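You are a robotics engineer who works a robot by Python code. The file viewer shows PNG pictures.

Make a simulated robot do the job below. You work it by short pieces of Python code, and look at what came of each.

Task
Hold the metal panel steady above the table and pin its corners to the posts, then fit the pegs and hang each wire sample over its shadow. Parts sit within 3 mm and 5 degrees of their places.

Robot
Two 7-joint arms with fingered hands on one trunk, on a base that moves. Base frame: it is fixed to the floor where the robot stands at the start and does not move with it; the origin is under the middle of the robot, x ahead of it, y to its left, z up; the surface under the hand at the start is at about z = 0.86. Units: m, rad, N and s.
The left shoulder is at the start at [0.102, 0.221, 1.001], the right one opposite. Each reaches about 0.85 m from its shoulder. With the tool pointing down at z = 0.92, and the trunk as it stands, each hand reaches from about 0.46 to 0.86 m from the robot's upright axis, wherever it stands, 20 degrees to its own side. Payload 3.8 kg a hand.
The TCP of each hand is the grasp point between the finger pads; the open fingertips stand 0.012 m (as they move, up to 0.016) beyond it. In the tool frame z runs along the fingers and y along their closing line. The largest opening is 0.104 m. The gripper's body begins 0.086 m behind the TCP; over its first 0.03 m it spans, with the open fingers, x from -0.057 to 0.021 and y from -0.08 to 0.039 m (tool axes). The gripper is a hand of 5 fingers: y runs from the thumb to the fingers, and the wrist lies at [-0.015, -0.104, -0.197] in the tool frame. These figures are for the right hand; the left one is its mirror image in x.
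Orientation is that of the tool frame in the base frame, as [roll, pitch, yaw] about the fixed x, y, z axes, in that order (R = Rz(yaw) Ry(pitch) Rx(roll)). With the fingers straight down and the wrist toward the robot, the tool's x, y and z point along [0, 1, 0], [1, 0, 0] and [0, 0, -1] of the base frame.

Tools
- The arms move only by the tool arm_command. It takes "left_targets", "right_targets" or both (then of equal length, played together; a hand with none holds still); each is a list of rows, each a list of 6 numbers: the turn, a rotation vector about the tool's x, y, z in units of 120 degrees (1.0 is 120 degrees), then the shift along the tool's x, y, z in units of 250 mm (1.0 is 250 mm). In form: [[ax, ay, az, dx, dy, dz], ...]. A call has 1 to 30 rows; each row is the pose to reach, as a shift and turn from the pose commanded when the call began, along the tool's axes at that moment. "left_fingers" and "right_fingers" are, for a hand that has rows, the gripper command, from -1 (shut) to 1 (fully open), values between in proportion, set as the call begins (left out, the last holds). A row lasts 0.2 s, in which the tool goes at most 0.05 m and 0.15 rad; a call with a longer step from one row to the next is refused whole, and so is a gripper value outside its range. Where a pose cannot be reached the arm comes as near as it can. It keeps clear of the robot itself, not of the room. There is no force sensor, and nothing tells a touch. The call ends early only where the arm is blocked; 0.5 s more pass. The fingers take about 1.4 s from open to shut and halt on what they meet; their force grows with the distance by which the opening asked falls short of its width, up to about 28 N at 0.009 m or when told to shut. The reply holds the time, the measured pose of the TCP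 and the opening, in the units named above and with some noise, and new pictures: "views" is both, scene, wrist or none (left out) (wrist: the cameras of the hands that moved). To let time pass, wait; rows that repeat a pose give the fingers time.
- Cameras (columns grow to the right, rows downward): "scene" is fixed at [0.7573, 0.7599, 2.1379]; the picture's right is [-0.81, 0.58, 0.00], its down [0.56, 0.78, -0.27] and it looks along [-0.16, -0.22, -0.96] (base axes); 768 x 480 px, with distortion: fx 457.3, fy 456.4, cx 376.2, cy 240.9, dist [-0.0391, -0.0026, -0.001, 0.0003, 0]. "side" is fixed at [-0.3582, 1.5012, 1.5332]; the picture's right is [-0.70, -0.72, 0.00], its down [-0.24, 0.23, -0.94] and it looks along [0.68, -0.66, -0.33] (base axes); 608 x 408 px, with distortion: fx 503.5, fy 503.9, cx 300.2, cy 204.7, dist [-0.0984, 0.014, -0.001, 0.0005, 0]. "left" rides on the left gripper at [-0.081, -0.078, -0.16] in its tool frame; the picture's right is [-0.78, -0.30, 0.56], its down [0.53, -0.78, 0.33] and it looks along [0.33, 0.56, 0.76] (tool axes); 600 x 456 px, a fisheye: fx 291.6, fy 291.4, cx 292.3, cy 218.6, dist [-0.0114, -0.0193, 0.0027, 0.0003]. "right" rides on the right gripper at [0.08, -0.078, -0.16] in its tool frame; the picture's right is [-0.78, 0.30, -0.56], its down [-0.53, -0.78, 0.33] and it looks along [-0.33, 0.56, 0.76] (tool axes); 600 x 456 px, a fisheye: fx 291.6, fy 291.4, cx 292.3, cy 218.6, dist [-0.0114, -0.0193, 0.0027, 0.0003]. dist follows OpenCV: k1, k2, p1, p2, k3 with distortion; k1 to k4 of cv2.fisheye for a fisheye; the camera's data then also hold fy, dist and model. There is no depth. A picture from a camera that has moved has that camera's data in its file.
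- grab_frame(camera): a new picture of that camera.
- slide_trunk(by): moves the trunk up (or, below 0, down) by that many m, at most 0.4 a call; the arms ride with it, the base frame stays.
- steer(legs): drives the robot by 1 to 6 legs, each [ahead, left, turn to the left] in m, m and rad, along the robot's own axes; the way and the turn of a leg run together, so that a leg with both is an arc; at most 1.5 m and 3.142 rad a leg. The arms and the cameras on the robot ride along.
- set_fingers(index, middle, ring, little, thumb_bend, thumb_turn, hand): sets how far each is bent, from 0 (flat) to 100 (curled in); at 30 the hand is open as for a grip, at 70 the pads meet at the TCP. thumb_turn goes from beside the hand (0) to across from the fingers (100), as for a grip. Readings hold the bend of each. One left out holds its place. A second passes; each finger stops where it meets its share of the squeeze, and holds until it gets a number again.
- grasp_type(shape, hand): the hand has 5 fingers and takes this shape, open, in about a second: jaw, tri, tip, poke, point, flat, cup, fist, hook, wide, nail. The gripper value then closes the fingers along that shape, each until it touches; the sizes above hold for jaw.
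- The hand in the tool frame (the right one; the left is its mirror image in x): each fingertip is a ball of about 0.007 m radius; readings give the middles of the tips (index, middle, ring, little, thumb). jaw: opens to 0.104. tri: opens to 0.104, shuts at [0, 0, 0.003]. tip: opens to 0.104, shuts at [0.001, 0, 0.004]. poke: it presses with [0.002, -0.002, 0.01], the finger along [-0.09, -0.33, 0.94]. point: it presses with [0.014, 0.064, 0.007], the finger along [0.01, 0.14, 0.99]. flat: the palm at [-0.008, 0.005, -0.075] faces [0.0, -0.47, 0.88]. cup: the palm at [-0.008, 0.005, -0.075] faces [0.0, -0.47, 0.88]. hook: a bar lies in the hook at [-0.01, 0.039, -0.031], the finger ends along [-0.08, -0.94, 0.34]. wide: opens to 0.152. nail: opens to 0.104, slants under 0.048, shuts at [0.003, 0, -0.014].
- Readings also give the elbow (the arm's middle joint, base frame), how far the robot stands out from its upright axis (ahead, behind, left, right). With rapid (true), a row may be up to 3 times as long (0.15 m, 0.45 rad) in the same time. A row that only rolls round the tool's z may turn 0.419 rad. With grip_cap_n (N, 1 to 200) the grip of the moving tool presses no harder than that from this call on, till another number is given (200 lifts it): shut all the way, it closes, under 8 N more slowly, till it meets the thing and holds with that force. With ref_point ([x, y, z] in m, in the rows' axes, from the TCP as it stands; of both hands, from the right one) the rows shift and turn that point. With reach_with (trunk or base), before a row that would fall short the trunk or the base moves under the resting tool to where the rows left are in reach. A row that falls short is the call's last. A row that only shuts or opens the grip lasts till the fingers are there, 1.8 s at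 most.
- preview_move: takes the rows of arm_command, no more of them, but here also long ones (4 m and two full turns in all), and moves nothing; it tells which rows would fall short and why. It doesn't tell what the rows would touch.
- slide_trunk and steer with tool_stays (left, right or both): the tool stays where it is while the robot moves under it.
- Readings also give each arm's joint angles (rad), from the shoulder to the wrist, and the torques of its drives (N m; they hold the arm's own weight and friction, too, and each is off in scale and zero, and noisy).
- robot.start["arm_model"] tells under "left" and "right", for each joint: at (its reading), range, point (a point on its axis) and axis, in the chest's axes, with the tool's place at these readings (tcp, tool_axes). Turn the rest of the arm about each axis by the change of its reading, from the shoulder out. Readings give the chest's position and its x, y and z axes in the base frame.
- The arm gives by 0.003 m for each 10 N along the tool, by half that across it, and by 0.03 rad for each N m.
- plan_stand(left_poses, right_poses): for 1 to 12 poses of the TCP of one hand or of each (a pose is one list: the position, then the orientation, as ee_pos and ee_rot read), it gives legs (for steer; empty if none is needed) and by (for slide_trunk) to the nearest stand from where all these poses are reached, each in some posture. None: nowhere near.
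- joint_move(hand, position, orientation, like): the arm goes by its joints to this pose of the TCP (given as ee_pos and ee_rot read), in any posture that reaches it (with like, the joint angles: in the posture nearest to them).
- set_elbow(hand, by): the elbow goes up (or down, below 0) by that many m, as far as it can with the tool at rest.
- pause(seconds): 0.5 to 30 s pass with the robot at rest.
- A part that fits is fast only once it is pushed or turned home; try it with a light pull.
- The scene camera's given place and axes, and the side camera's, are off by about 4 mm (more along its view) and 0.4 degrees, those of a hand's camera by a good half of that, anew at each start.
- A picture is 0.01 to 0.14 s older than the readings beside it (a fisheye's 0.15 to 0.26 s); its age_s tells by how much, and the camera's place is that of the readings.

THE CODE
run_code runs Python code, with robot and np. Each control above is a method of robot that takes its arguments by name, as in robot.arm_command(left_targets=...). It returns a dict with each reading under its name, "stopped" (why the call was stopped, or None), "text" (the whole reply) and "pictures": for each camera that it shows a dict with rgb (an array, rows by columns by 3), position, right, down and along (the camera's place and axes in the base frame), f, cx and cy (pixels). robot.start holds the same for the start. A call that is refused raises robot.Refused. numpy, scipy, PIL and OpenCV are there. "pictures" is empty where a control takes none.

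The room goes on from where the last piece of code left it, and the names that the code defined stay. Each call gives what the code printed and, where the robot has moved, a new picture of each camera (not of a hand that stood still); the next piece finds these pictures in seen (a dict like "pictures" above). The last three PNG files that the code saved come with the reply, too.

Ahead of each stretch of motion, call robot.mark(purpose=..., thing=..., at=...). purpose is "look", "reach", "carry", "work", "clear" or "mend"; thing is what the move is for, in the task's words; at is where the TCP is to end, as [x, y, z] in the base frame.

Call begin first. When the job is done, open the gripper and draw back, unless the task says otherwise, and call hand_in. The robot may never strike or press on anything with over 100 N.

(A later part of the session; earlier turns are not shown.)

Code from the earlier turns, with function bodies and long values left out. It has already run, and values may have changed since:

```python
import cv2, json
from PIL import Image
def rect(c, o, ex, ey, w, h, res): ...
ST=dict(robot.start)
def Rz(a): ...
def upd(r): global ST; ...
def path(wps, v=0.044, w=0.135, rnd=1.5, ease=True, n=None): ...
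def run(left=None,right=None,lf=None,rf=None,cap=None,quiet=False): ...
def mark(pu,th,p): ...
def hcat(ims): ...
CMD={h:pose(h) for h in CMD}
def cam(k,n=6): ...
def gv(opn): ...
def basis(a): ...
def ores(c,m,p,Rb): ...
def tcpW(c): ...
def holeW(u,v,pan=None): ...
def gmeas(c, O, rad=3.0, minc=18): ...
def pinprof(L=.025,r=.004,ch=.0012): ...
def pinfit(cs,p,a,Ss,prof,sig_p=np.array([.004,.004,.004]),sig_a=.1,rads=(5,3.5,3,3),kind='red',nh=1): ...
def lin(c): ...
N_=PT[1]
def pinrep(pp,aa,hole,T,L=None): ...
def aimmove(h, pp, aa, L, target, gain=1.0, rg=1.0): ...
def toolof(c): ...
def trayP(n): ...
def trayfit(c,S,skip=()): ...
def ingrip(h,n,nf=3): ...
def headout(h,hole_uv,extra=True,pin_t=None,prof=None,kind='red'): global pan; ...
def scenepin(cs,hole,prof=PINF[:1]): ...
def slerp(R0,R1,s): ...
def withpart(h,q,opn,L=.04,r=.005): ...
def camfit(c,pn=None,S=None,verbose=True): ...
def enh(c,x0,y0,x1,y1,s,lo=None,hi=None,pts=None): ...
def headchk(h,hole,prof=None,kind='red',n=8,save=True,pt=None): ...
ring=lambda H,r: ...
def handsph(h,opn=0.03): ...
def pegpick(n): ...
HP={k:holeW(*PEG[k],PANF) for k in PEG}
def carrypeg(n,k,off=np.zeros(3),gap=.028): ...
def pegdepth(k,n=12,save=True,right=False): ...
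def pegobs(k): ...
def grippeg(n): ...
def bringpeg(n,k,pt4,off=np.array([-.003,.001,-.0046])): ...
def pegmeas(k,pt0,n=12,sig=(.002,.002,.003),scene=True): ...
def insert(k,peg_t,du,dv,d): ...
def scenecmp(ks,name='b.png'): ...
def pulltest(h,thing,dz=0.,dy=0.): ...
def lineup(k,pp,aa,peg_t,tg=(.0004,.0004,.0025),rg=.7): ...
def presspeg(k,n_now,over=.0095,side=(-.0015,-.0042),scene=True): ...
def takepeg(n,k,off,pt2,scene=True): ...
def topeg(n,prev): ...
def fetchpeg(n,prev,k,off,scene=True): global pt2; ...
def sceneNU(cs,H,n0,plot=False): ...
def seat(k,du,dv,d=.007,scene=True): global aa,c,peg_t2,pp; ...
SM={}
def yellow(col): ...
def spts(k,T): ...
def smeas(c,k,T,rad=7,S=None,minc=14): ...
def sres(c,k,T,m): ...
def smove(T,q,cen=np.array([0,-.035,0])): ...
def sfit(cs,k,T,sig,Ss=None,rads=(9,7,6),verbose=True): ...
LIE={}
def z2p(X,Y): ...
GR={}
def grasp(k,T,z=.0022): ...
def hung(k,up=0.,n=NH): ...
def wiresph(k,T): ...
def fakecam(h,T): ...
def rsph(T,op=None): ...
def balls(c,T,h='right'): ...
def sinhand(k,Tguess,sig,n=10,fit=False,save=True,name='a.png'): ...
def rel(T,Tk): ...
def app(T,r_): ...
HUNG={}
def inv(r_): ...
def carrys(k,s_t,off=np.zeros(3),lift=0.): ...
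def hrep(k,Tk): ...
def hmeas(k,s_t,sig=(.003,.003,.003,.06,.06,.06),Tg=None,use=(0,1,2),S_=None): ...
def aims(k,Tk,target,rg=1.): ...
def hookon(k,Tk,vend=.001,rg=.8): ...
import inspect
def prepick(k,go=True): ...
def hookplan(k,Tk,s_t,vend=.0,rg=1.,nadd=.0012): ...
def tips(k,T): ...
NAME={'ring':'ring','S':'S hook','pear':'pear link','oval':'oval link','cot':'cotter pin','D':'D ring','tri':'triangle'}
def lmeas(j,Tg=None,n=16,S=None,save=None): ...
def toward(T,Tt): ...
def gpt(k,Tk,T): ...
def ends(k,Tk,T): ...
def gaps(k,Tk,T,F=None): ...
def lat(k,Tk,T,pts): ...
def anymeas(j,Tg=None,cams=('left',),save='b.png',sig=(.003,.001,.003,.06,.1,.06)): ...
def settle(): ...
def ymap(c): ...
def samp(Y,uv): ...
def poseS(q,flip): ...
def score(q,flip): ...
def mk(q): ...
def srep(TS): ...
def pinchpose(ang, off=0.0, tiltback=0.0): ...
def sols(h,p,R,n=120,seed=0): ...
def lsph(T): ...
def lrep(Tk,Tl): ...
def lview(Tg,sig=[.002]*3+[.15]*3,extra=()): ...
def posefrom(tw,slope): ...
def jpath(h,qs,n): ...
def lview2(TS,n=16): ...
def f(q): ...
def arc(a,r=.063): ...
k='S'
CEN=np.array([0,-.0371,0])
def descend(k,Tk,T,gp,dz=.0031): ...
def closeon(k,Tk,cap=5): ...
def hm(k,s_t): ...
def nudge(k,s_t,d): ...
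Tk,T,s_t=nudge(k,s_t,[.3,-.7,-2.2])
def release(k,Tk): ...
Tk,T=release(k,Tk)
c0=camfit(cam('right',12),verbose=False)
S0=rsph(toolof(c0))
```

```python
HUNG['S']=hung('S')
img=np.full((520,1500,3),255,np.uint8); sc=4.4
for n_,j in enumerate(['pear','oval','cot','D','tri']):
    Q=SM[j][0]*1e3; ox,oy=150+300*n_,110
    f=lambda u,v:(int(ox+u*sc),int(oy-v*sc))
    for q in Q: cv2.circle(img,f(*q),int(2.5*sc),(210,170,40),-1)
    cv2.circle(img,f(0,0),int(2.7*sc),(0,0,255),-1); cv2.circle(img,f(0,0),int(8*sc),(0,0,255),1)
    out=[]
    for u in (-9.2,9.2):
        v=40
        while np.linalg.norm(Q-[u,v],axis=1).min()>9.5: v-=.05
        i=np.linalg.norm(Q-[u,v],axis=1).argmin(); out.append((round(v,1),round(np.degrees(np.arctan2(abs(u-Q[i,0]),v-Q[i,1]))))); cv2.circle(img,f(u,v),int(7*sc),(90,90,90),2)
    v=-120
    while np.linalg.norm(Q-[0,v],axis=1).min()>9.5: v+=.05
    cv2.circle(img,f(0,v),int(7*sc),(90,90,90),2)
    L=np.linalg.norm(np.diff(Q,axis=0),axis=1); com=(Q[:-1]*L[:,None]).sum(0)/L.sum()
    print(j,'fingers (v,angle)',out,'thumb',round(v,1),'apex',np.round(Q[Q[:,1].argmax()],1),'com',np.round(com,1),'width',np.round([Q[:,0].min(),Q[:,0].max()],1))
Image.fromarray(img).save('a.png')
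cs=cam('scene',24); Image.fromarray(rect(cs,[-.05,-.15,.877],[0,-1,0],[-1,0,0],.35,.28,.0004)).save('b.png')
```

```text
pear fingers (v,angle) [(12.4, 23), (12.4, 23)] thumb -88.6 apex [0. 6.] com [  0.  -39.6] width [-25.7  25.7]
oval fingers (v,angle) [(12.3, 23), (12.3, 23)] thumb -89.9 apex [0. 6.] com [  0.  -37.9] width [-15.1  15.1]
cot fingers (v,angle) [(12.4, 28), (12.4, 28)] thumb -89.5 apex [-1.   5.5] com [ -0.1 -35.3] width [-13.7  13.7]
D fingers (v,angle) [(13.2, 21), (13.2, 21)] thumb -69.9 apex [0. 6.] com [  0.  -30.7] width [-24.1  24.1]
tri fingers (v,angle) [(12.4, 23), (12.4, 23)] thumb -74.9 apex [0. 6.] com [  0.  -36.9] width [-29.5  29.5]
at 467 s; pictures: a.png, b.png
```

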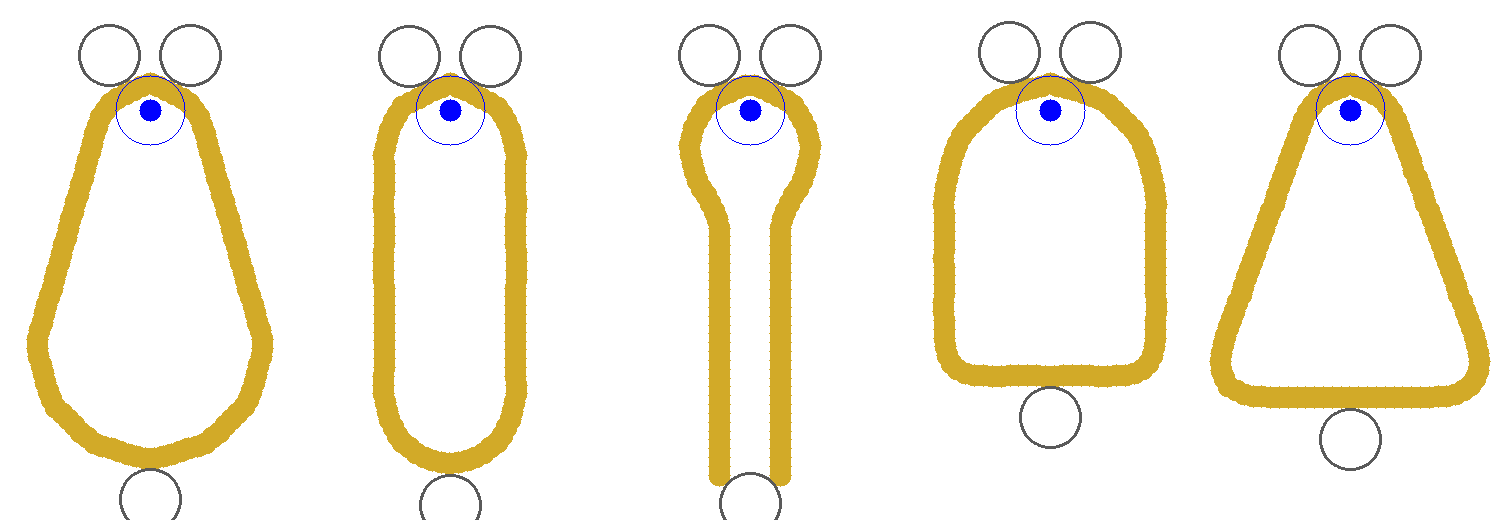

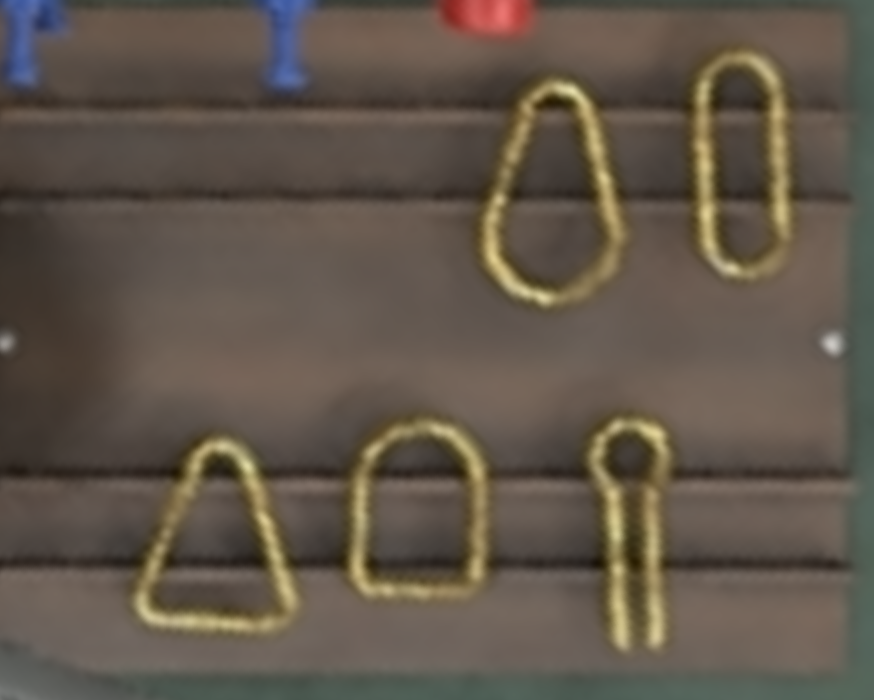

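```python
k='pear'; pl=prepick(k)
mark('reach','wire sample (pear link)',grasp(k,LIE[k])[0])
run(right=pl); settle(); print(np.round(np.array(ST['right_fingertips'])[[0,1,4]]*1e3,1).tolist())
Tk,T,gp,c=sinhand(k,LIE[k],[.004,.004,.003,1e-4,1e-4,.06]); print(Tk[0],LIE[k][0],T[0])
_=anymeas('S',save=None); _=anymeas('ring',save=None)
```

```text
17 rows, margin 0.13 err 0.0000 j6 max -0.72 q end [ 1.21  1.35 -1.47  1.72  1.04 -0.72  0.65]
clear: {'board': (29, 13)}
["right joints allow a turn about the tool's z of: [2.967, -0.175]"]
right p [-0.1289 -0.37    0.9205] dp [-0.8  0.3  0.3] dr [0.17 0.02 0.19] open 0.0953 q [ 1.62  1.35 -1.93  1.72  1.09 -0.65  0.7 ] el [-0.53 -0.47  1.24]
[[8.4, 57.2, 3.1], [-9.3, 57.7, 4.2], [0.3, -59.0, 2.3]]
   pear n [97] rms [0.45]
   grasp point in tool [-0.4 -0.3 42.4] turn [ 0.1 -0.1  0.6]
[-0.0881165  -0.37269603  0.87597426] [-0.09008512 -0.37173012  0.87800924] [-0.12588739 -0.37081083  0.91838114]
   S n [77] rms [0.23]
   top off (u,v,n) [-2.8 -1.3 22.3] turn (u,v,n) [ 1.8 -0.3  5.2]
   ring n [79] rms [0.21]
   top off (u,v,n) [ 0.7 -0.3 19.6] turn (u,v,n) [ 0.7  0.2 -0. ]
at 482 s; pictures: scene, right, side, a.png
```

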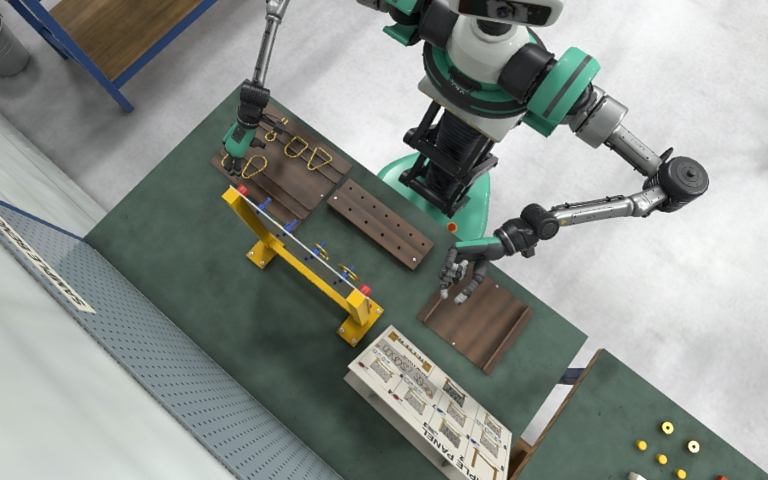

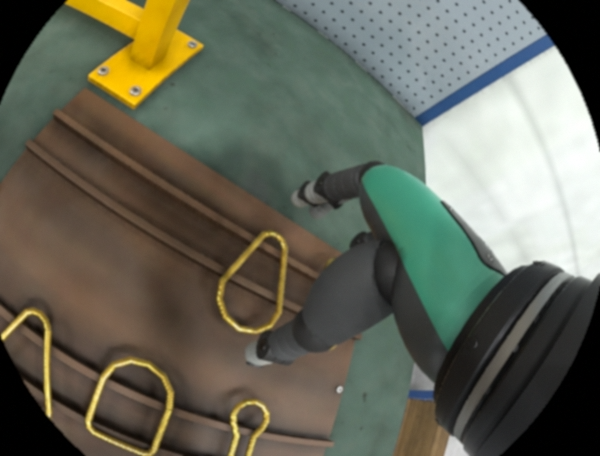

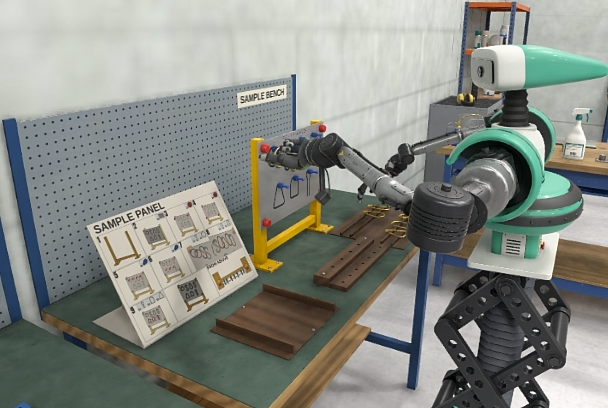

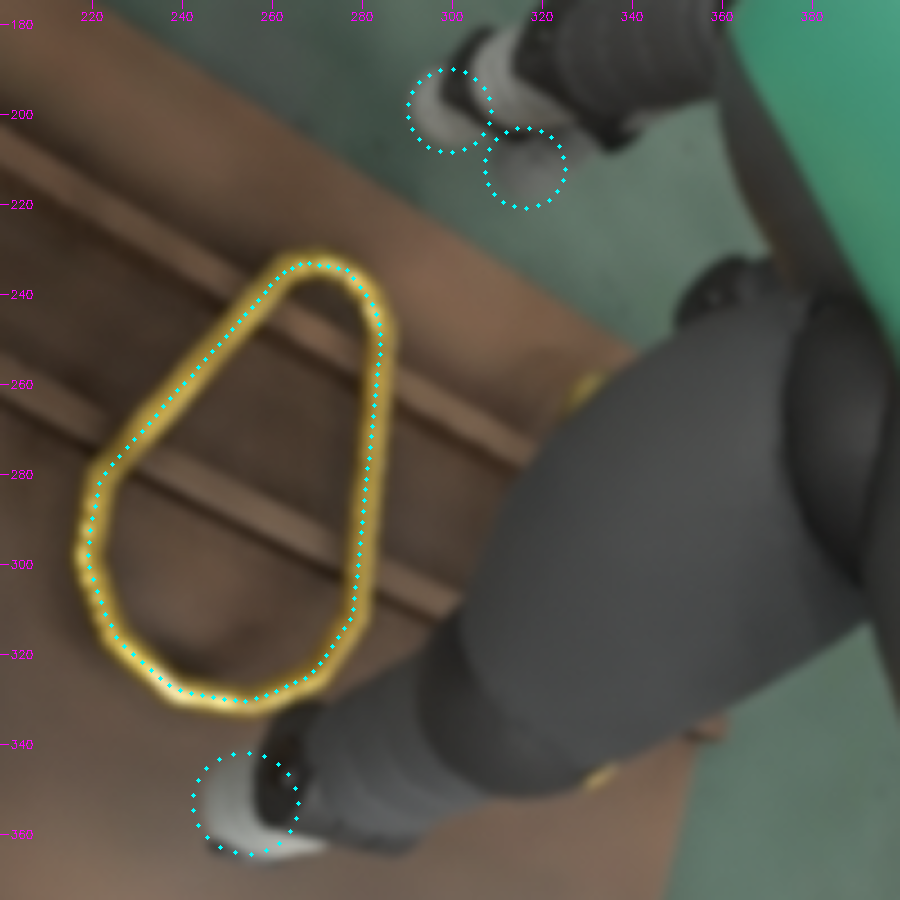

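```python
Tk,T,gp,c=descend(k,Tk,T,gp,dz=.0028)
if 1.9<gp[2]*1e3<3.6 and abs(gp[0])<.0015 and abs(gp[1])<.0025: Tk,T,gp,c=closeon(k,Tk)
```

```text
to [-0.1287 -0.3707  0.8805]
["right joints allow a turn about the tool's z of: [2.618, -0.175]"]
right p [-0.1286 -0.3698  0.8804] dp [ 0.   0.9 -0.1] dr [0.12 0.08 0.23] open 0.0953 q [ 1.53  1.29 -1.95  1.66  1.   -0.57  0.79] el [-0.51 -0.47  1.23]
   pear n [78] rms [0.28]
   grasp point in tool [-0.4 -0.8  3. ] turn [-0.1 -0.1  0. ]
["right joints allow a turn about the tool's z of: [2.618, -0.175]"]
right p [-0.1285 -0.3699  0.8799] dp [ 0.2  0.7 -0.6] dr [-0.   -0.04  0.23] open 0.0859 q [ 1.52  1.29 -1.95  1.66  1.   -0.56  0.79] el [-0.51 -0.47  1.23]
[[9.3, 50.0, 4.1], [-8.6, 48.8, 4.9], [0.6, -50.1, 3.0]] 0.0854
   pear n [78] rms [0.19]
   grasp point in tool [ 0.5 -0.1  1.4] turn [ 1.3 -0.4  0.7]
   top wire in tool [-0.  40.8  2.3] bottom [  1.  -41.    0.5]
at 491 s; pictures: scene, right, side, a.png
```

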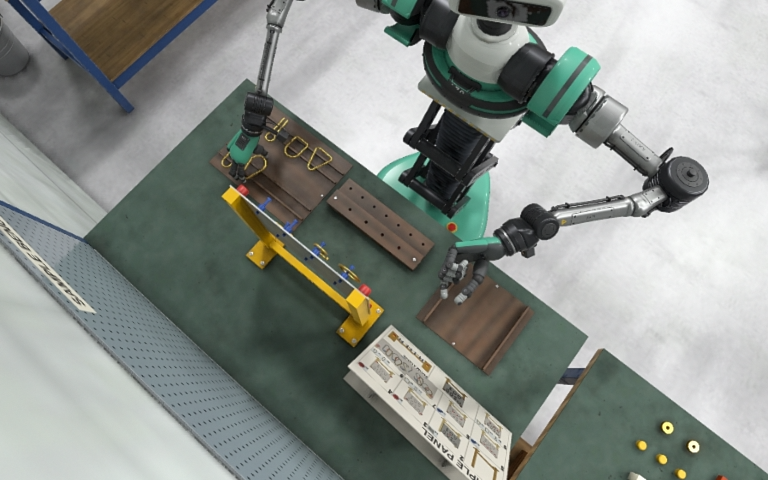

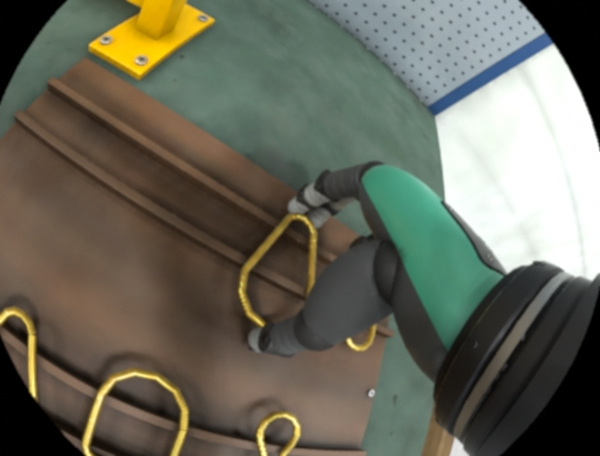

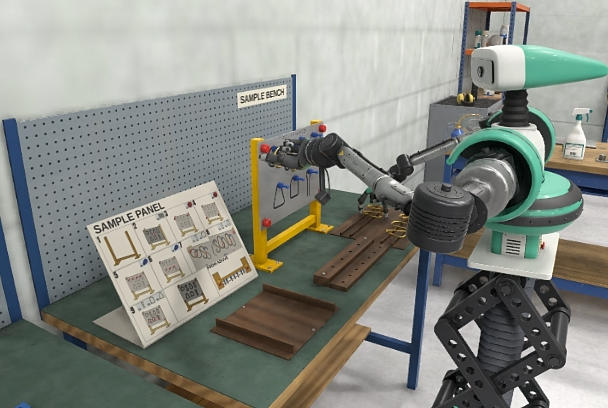

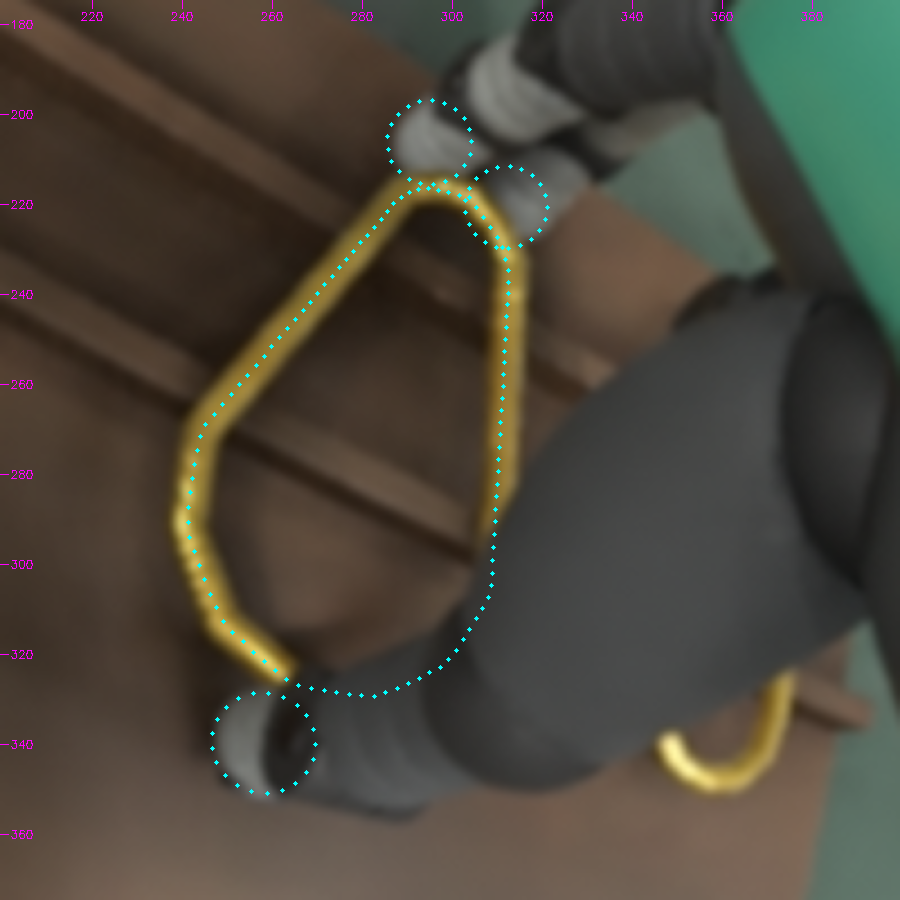

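```python
src=inspect.getsource(hmeas).replace("cam('right',12)","cam('right',5)").replace("cam('left',16)","cam('left',8)").replace("cam('scene',24)","cam('scene',2)"); exec(src,globals())
s_t=rel(T,Tk); pl=carrys(k,s_t,lift=.025,off=N_@[0,-.002,.002])
mark('carry','wire sample (pear link)',app(hung(k),inv(s_t))[0])
run(right=pl); settle()
Tk,T,s_t=hm(k,s_t)
pl=hookplan(k,Tk,s_t,vend=0,nadd=0)
```

```text
17 rows, margin 0.20 err 0.0000 j6 max -0.59
clear: {'peg_peark': (17, 13)}
["right joints allow a turn about the tool's z of: [2.443, -5.411]"]
right p [-0.0564 -0.0406  1.1812] dp [-2.2  0.2  0.6] dr [-0.09  0.02 -0.23] open 0.0821 q [ 1.36  0.63 -1.78  1.8  -1.03 -1.5   2.  ] el [-0.38 -0.34  1.18]
  cam: pan 140 0.76 frame 0 0.00 [-0.5 -2.1  2.2 -1.4 -1.2  2.6]
   pear n [81] rms [0.31]
   top off (u,v,n) [-0.6 12.3 50.6] turn (u,v,n) [ 1.  -1.1  0.5]
   pear n [80, 97] rms [0.31, 0.21]
   top off (u,v,n) [-0.4 12.6 50. ] turn (u,v,n) [ 1.1 -1.5  0.6]
   in hand [-0.2 38.7  2.3] [ 0.1 -2.   0. ]
5 rows, margin 0.55 err 0.0000 q end [ 1.25  0.6  -1.64  1.67 -1.1  -1.36  2.06]
clear: {'peg_peark': (-1, 4), 'peg_pear': (2, 4), 'panel': (14, 3), 'peg_D': (29, 4)}
  tip 0 [-9.  10.4 20.1]
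  tip 1 [ 8.3 10.1 18.1]
  tip 4 [  0.3 -89.1  21.6]
at 495 s; pictures: scene, right, side, a.png
```

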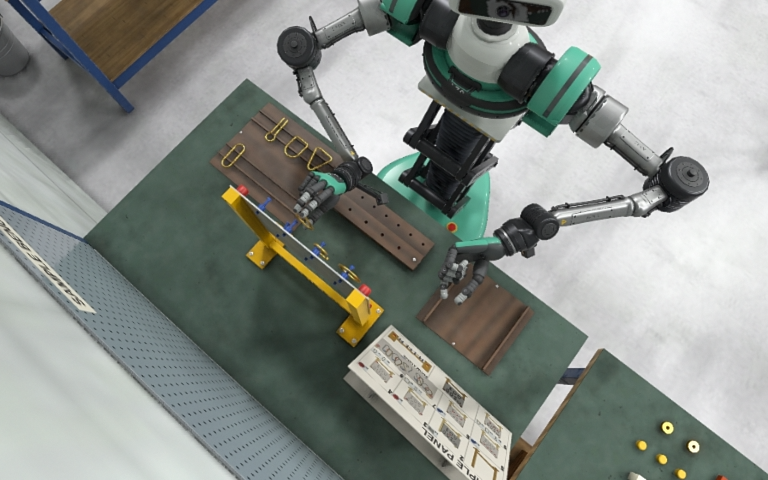

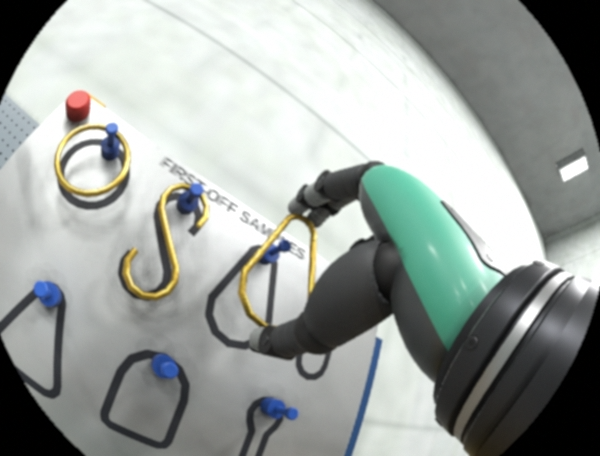

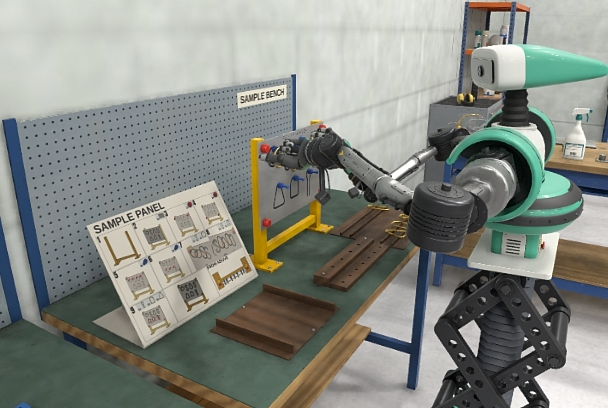

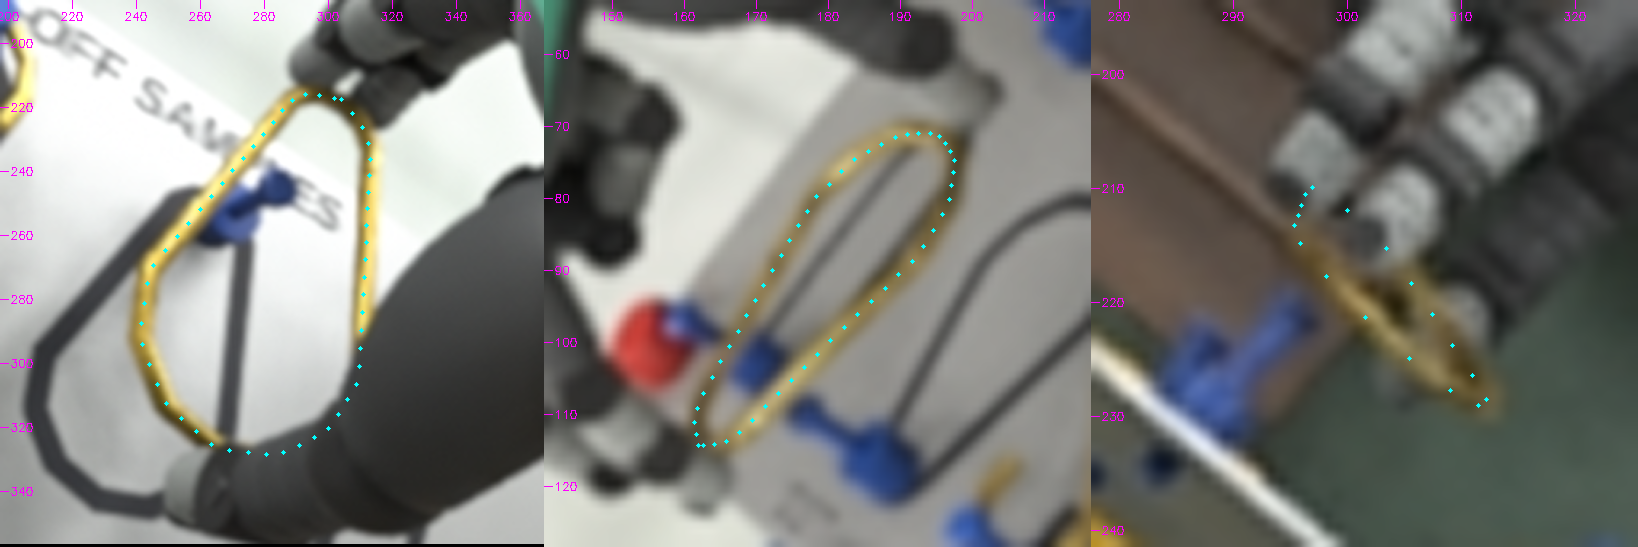

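```python
pl=hookplan(k,Tk,s_t,vend=-.0003,nadd=.0018)
run(right=pl); settle()
Tk,T,s_t=hm(k,s_t); tips(k,T)
```

```text
5 rows, margin 0.55 err 0.0000 q end [ 1.24  0.61 -1.64  1.68 -1.11 -1.36  2.05]
clear: {'peg_peark': (-1, 4), 'peg_pear': (4, 4), 'panel': (16, 3), 'peg_D': (30, 4)}
  tip 0 [-9.  10.1 21.9]
  tip 1 [ 8.3  9.8 19.9]
  tip 4 [  0.3 -89.4  23.4]
["right joints allow a turn about the tool's z of: [2.443, -5.411]"]
right p [-0.0284 -0.0412  1.1679] dp [-0.5 -0.3  0.1] dr [0.03 0.03 0.05] open 0.0821 q [ 1.35  0.6  -1.76  1.69 -1.03 -1.43  2.09] el [-0.37 -0.34  1.17]
  cam: pan 127 0.90 frame 0 0.00 [-0.5 -1.1  1.4  0.2 -0.5  2.6]
   pear n [76] rms [0.25]
   top off (u,v,n) [-0.7 -1.2 23.4] turn (u,v,n) [-0.2  1.4 -0.6]
   pear n [75, 94] rms [0.28, 0.19]
   top off (u,v,n) [-0.2 -0.4 21.7] turn (u,v,n) [ 0.  -0.5 -0.4]
   in hand [-0.2 39.1  2.3] [ 0.  -2.7  0.2]
  tip 0 [-9.6 10.2 20.9] gap to collar 3.7
  tip 1 [ 8.2 10.9 20.1] gap to collar 2.9
  tip 4 [ -1.  -88.6  21.5] gap to collar 74.2
at 497 s; pictures: scene, right, side, a.png
```

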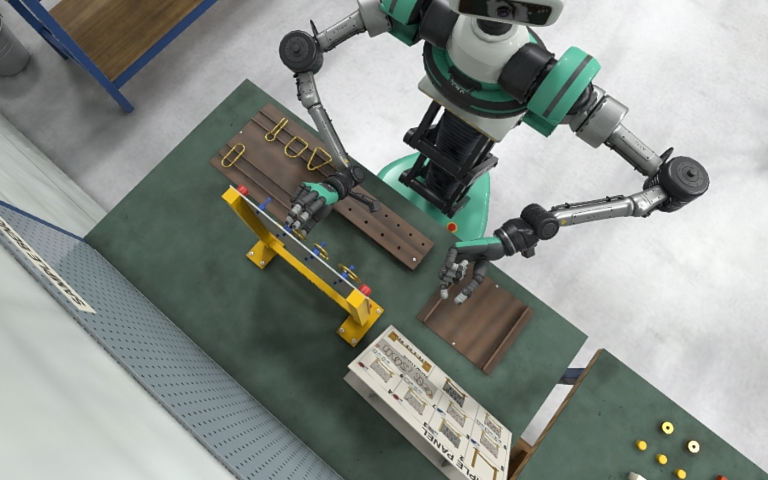

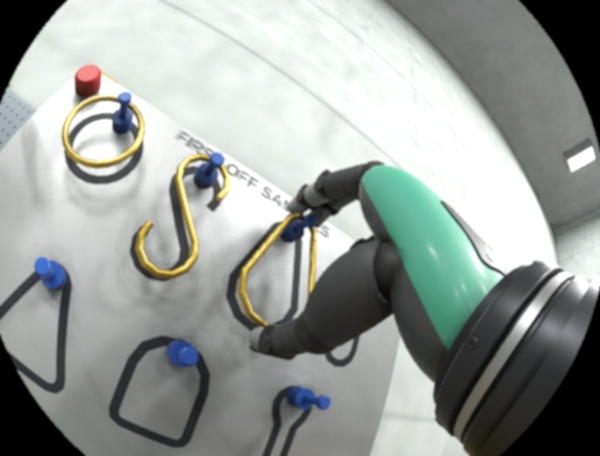

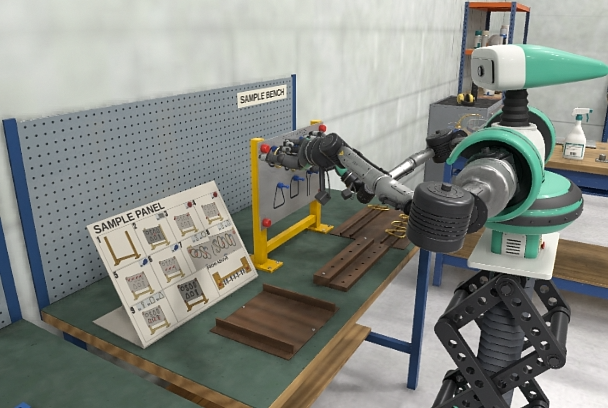

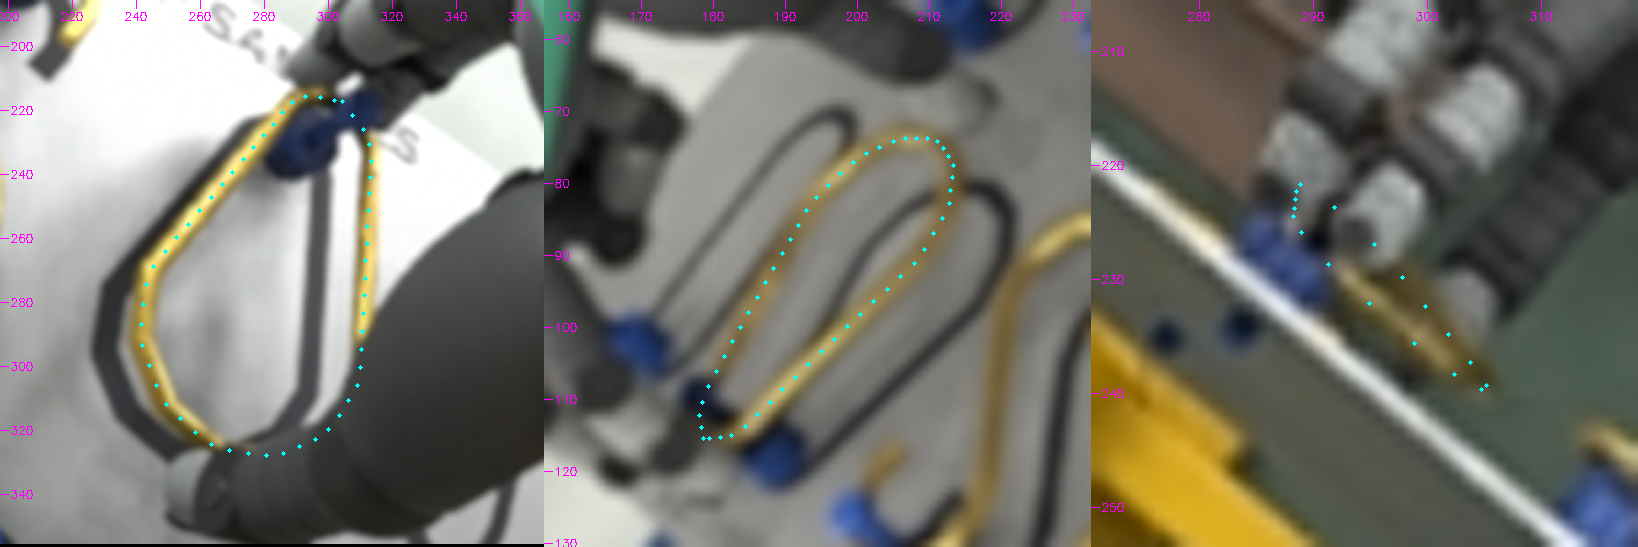

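```python
Tk,T=release(k,Tk)
TSh=anymeas('S',Tg=(hung('S')[0],N_@Rz(3)),cams=('left','right'),save='b.png',sig=(.002,.002,.003,.02,.1,.06))
```

```text
["right joints allow a turn about the tool's z of: [2.443, -5.411]"]
  cam: pan 129 0.77 frame 0 0.00 [-0.5 -1.4  1.4  0.1 -0.3  2.1]
   pear n [75] rms [0.26]
   top off (u,v,n) [-0.5 -1.2 23.1] turn (u,v,n) [-0.4  2.1  0.1]
   pear n [75, 98] rms [0.29, 0.25]
   top off (u,v,n) [-0.  -0.3 21.7] turn (u,v,n) [0.3 0.4 0.5]
   tip-wire gaps [5.9, 5.0, 8.3]
   S n [77, 80] rms [0.28, 0.59]
   top off (u,v,n) [-0.3 -1.3 20.6] turn (u,v,n) [ 0.9 -2.1  3.2]
at 503 s; pictures: scene, right, side, a.png, b.png
```

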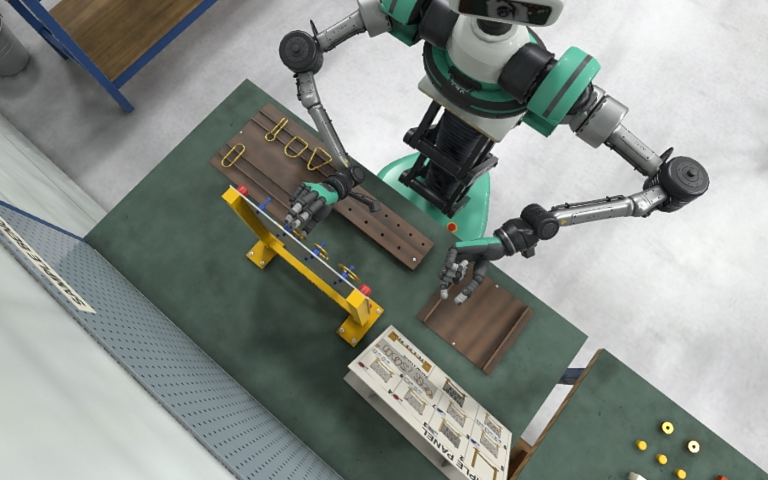

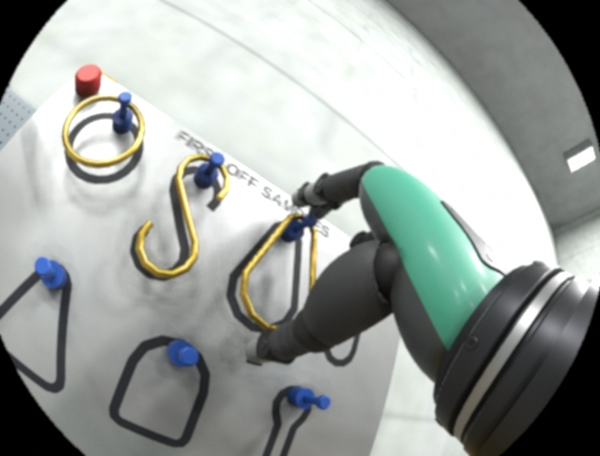

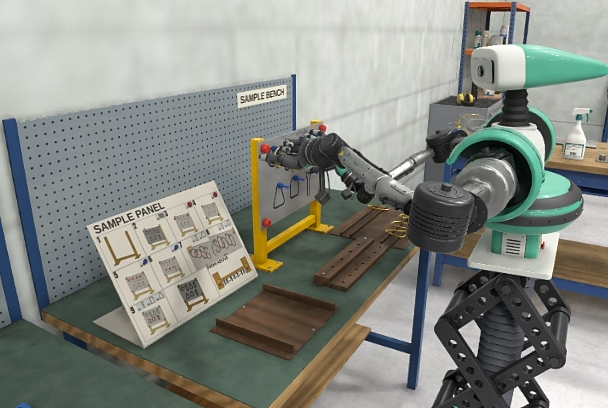

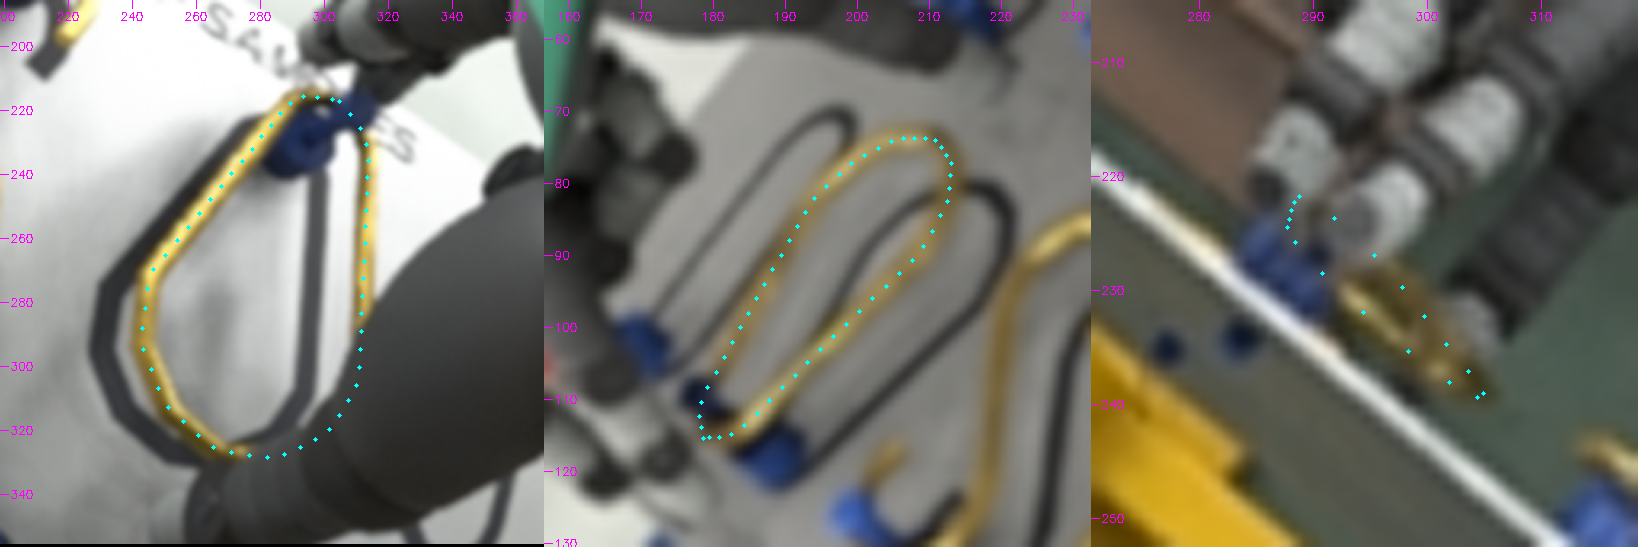

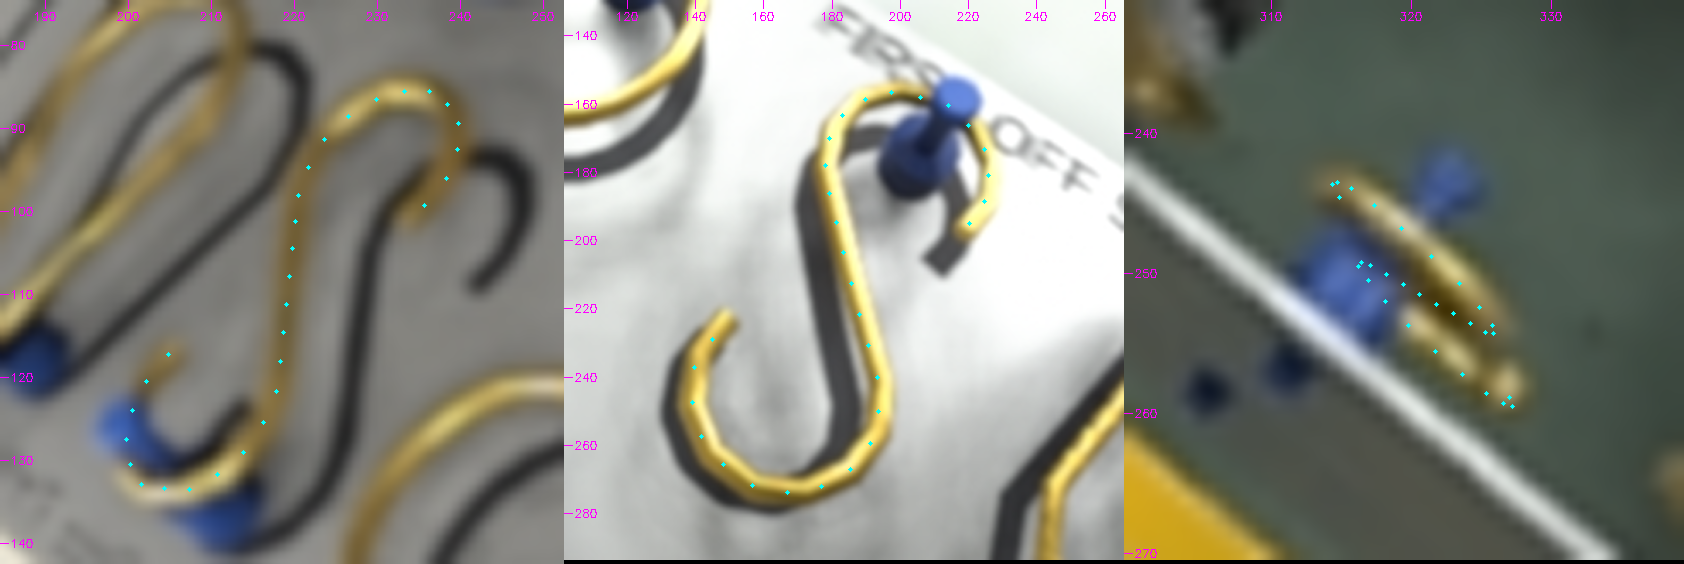

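```python
c=camfit(cam('right',10))
def flat(o,R): return rect(c,o+R@[-.03,.015,0],R[:,0],-R[:,1],.06,.105,.00012)
a=flat(HP['S']+N_@[0,0,.0207],N_); b=flat(HP['S'],N_); d=flat(TSh[0],TSh[1])
def grid_(im):
    im=im.copy(); x=int(.03/.00012); y=int(.015/.00012); cv2.line(im,(x,0),(x,im.shape[0]),(255,0,0),1); cv2.line(im,(0,y),(im.shape[1],y),(255,0,0),1)
    for q in SM['S'][0]: cv2.circle(im,(int((q[0]+.03)/.00012),int((.015-q[1])/.00012)),2,(0,200,255),-1)
    return im
d2=flat(TSh[0]+2*TSh[1]@CEN,TSh[1]@Rz(180))
Image.fromarray(hcat([grid_(b),grid_(a),grid_(((d.astype(int)+d2)//2).astype(np.uint8))])).save('a.png')
```

```text
cam: pan 130 0.76 frame 0 0.00 [-0.5 -1.4  1.4  0.1 -0.3  2.1]
at 503 s; pictures: a.png
```

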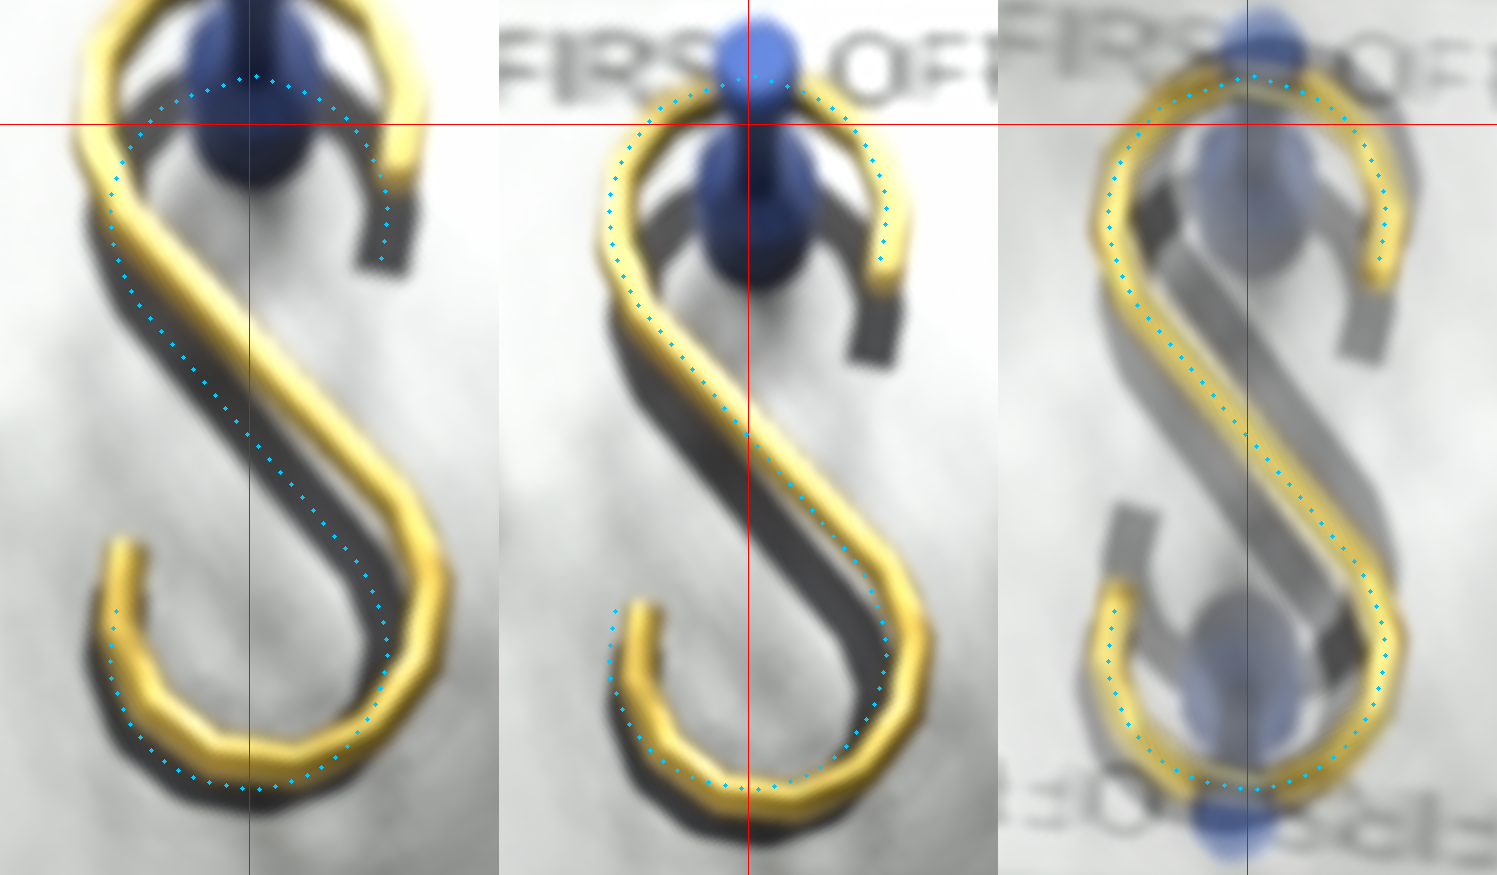

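```python
HUNG['pear']=hung('pear')
k='oval'; pl=prepick(k)
mark('reach','wire sample (oval link)',grasp(k,LIE[k])[0])
run(right=pl); settle(); print(np.round(np.array(ST['right_fingertips'])[[0,1,4]]*1e3,1).tolist())
Tk,T,gp,c=sinhand(k,LIE[k],[.004,.004,.003,1e-4,1e-4,.06],n=6); print(Tk[0],LIE[k][0],T[0])
```

```text
17 rows, margin 0.15 err 0.0000 j6 max -0.47 q end [ 1.15  1.34 -1.38  1.45  1.44 -0.64  0.1 ]
clear: {'board': (28, 13)}
["right joints allow a turn about the tool's z of: [2.443, 0.0]"]
right p [-0.1158 -0.4447  0.9202] dp [-0.4  1.4  1. ] dr [ 0.14 -0.01  0.12] open 0.0947 q [ 1.44  1.35 -1.74  1.46  1.5  -0.58  0.11] el [-0.53 -0.48  1.23]
[[8.8, 58.0, 3.0], [-9.2, 57.1, 4.4], [0.0, -57.7, 1.5]]
   oval n [98] rms [0.54]
   grasp point in tool [-1.6 -2.6 42.5] turn [0.1 0.  0.4]
[-0.07754888 -0.44331011  0.87652359] [-0.07669635 -0.444126    0.8769796 ] [-0.11387253 -0.44340524  0.91905141]
at 507 s; pictures: scene, right, side, a.png
```

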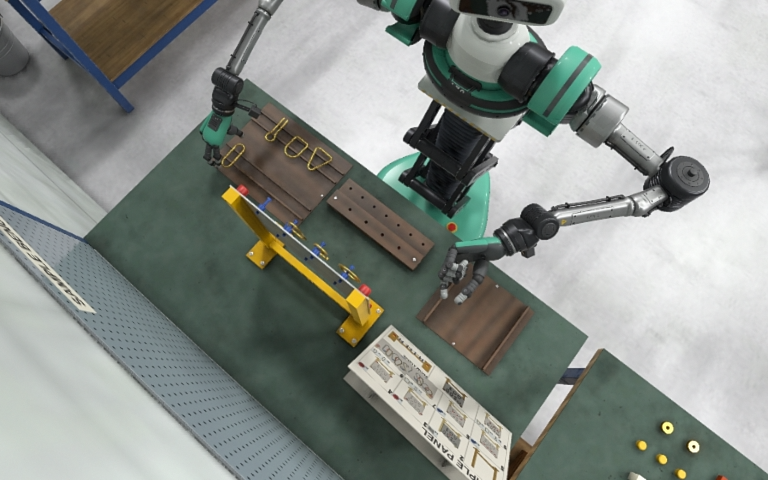

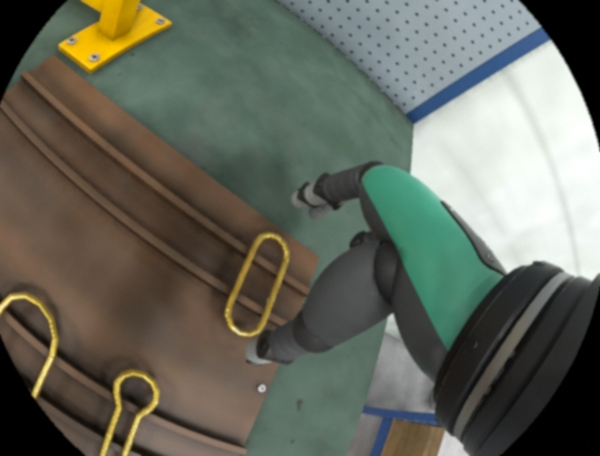

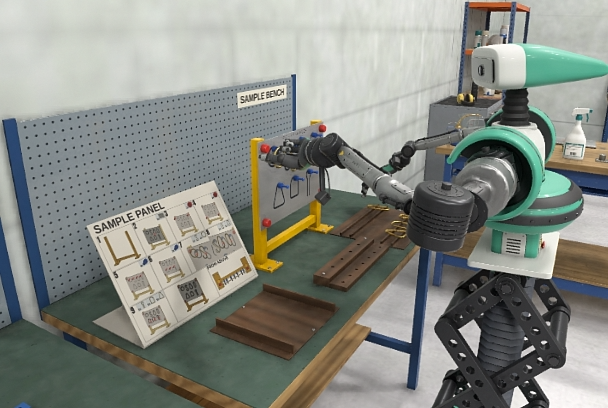

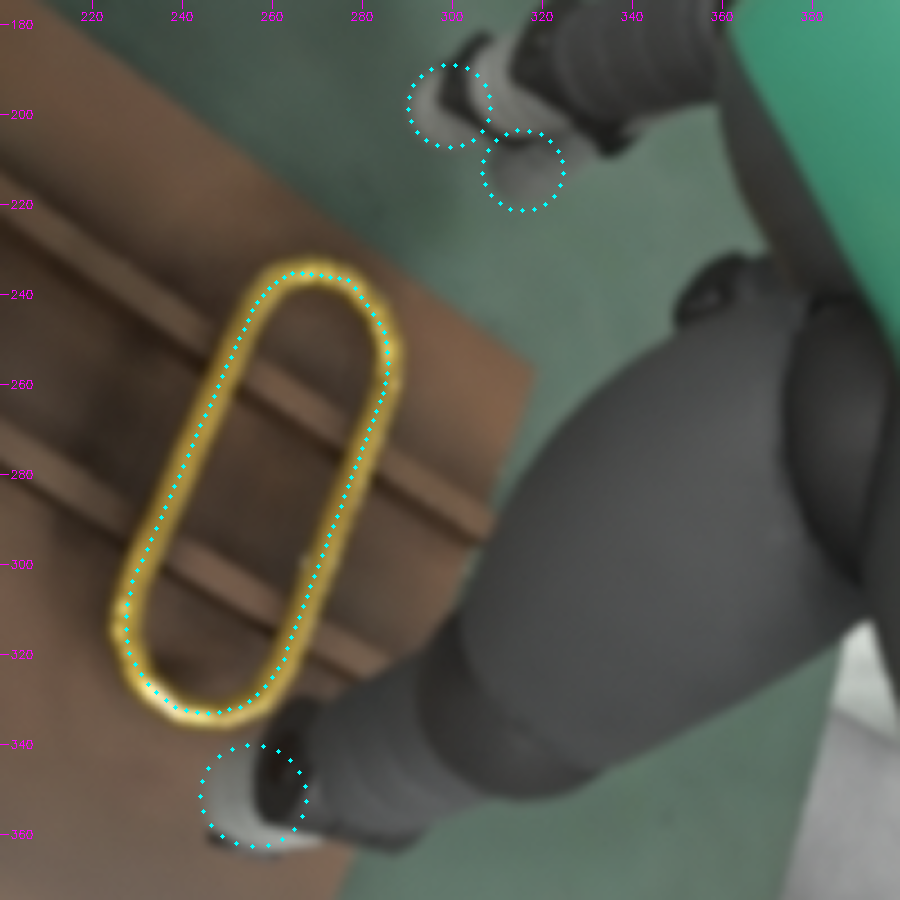

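```python
Tk,T,gp,c=descend(k,Tk,T,gp,dz=.0028)
if 1.9<gp[2]*1e3<3.6 and abs(gp[0])<.0012 and abs(gp[1])<.0025: Tk,T,gp,c=closeon(k,Tk)
```

```text
to [-0.1181 -0.4479  0.8794]
["right joints allow a turn about the tool's z of: [0.0, 0.0]"]
right p [-0.1183 -0.448   0.8798] dp [-0.1 -0.2  0.4] dr [ 0.03 -0.07  0.04] open 0.0947 q [ 1.36  1.31 -1.76  1.4   1.5  -0.48  0.12] el [-0.52 -0.47  1.22]
   oval n [91] rms [0.26]
   grasp point in tool [1.2 0.4 2.4] turn [ 0.1 -0.  -0.1]
["right joints allow a turn about the tool's z of: [0.0, 0.0]"]
right p [-0.1184 -0.4484  0.88  ] dp [-0.2 -0.5  0.6] dr [ 0.03 -0.07  0.04] open 0.0834 q [ 1.36  1.31 -1.76  1.4   1.5  -0.48  0.12] el [-0.52 -0.47  1.22]
[[8.7, 51.3, 4.1], [-9.2, 49.6, 3.8], [0.5, -48.4, 2.4]] 0.0824
   oval n [87] rms [0.21]
   grasp point in tool [1.7 1.6 2. ] turn [ 0.2 -0.6  0.2]
   top wire in tool [ 1.5 43.1  2.2] bottom [  1.8 -39.9   1.9]
at 510 s; pictures: scene, right, side, a.png
```

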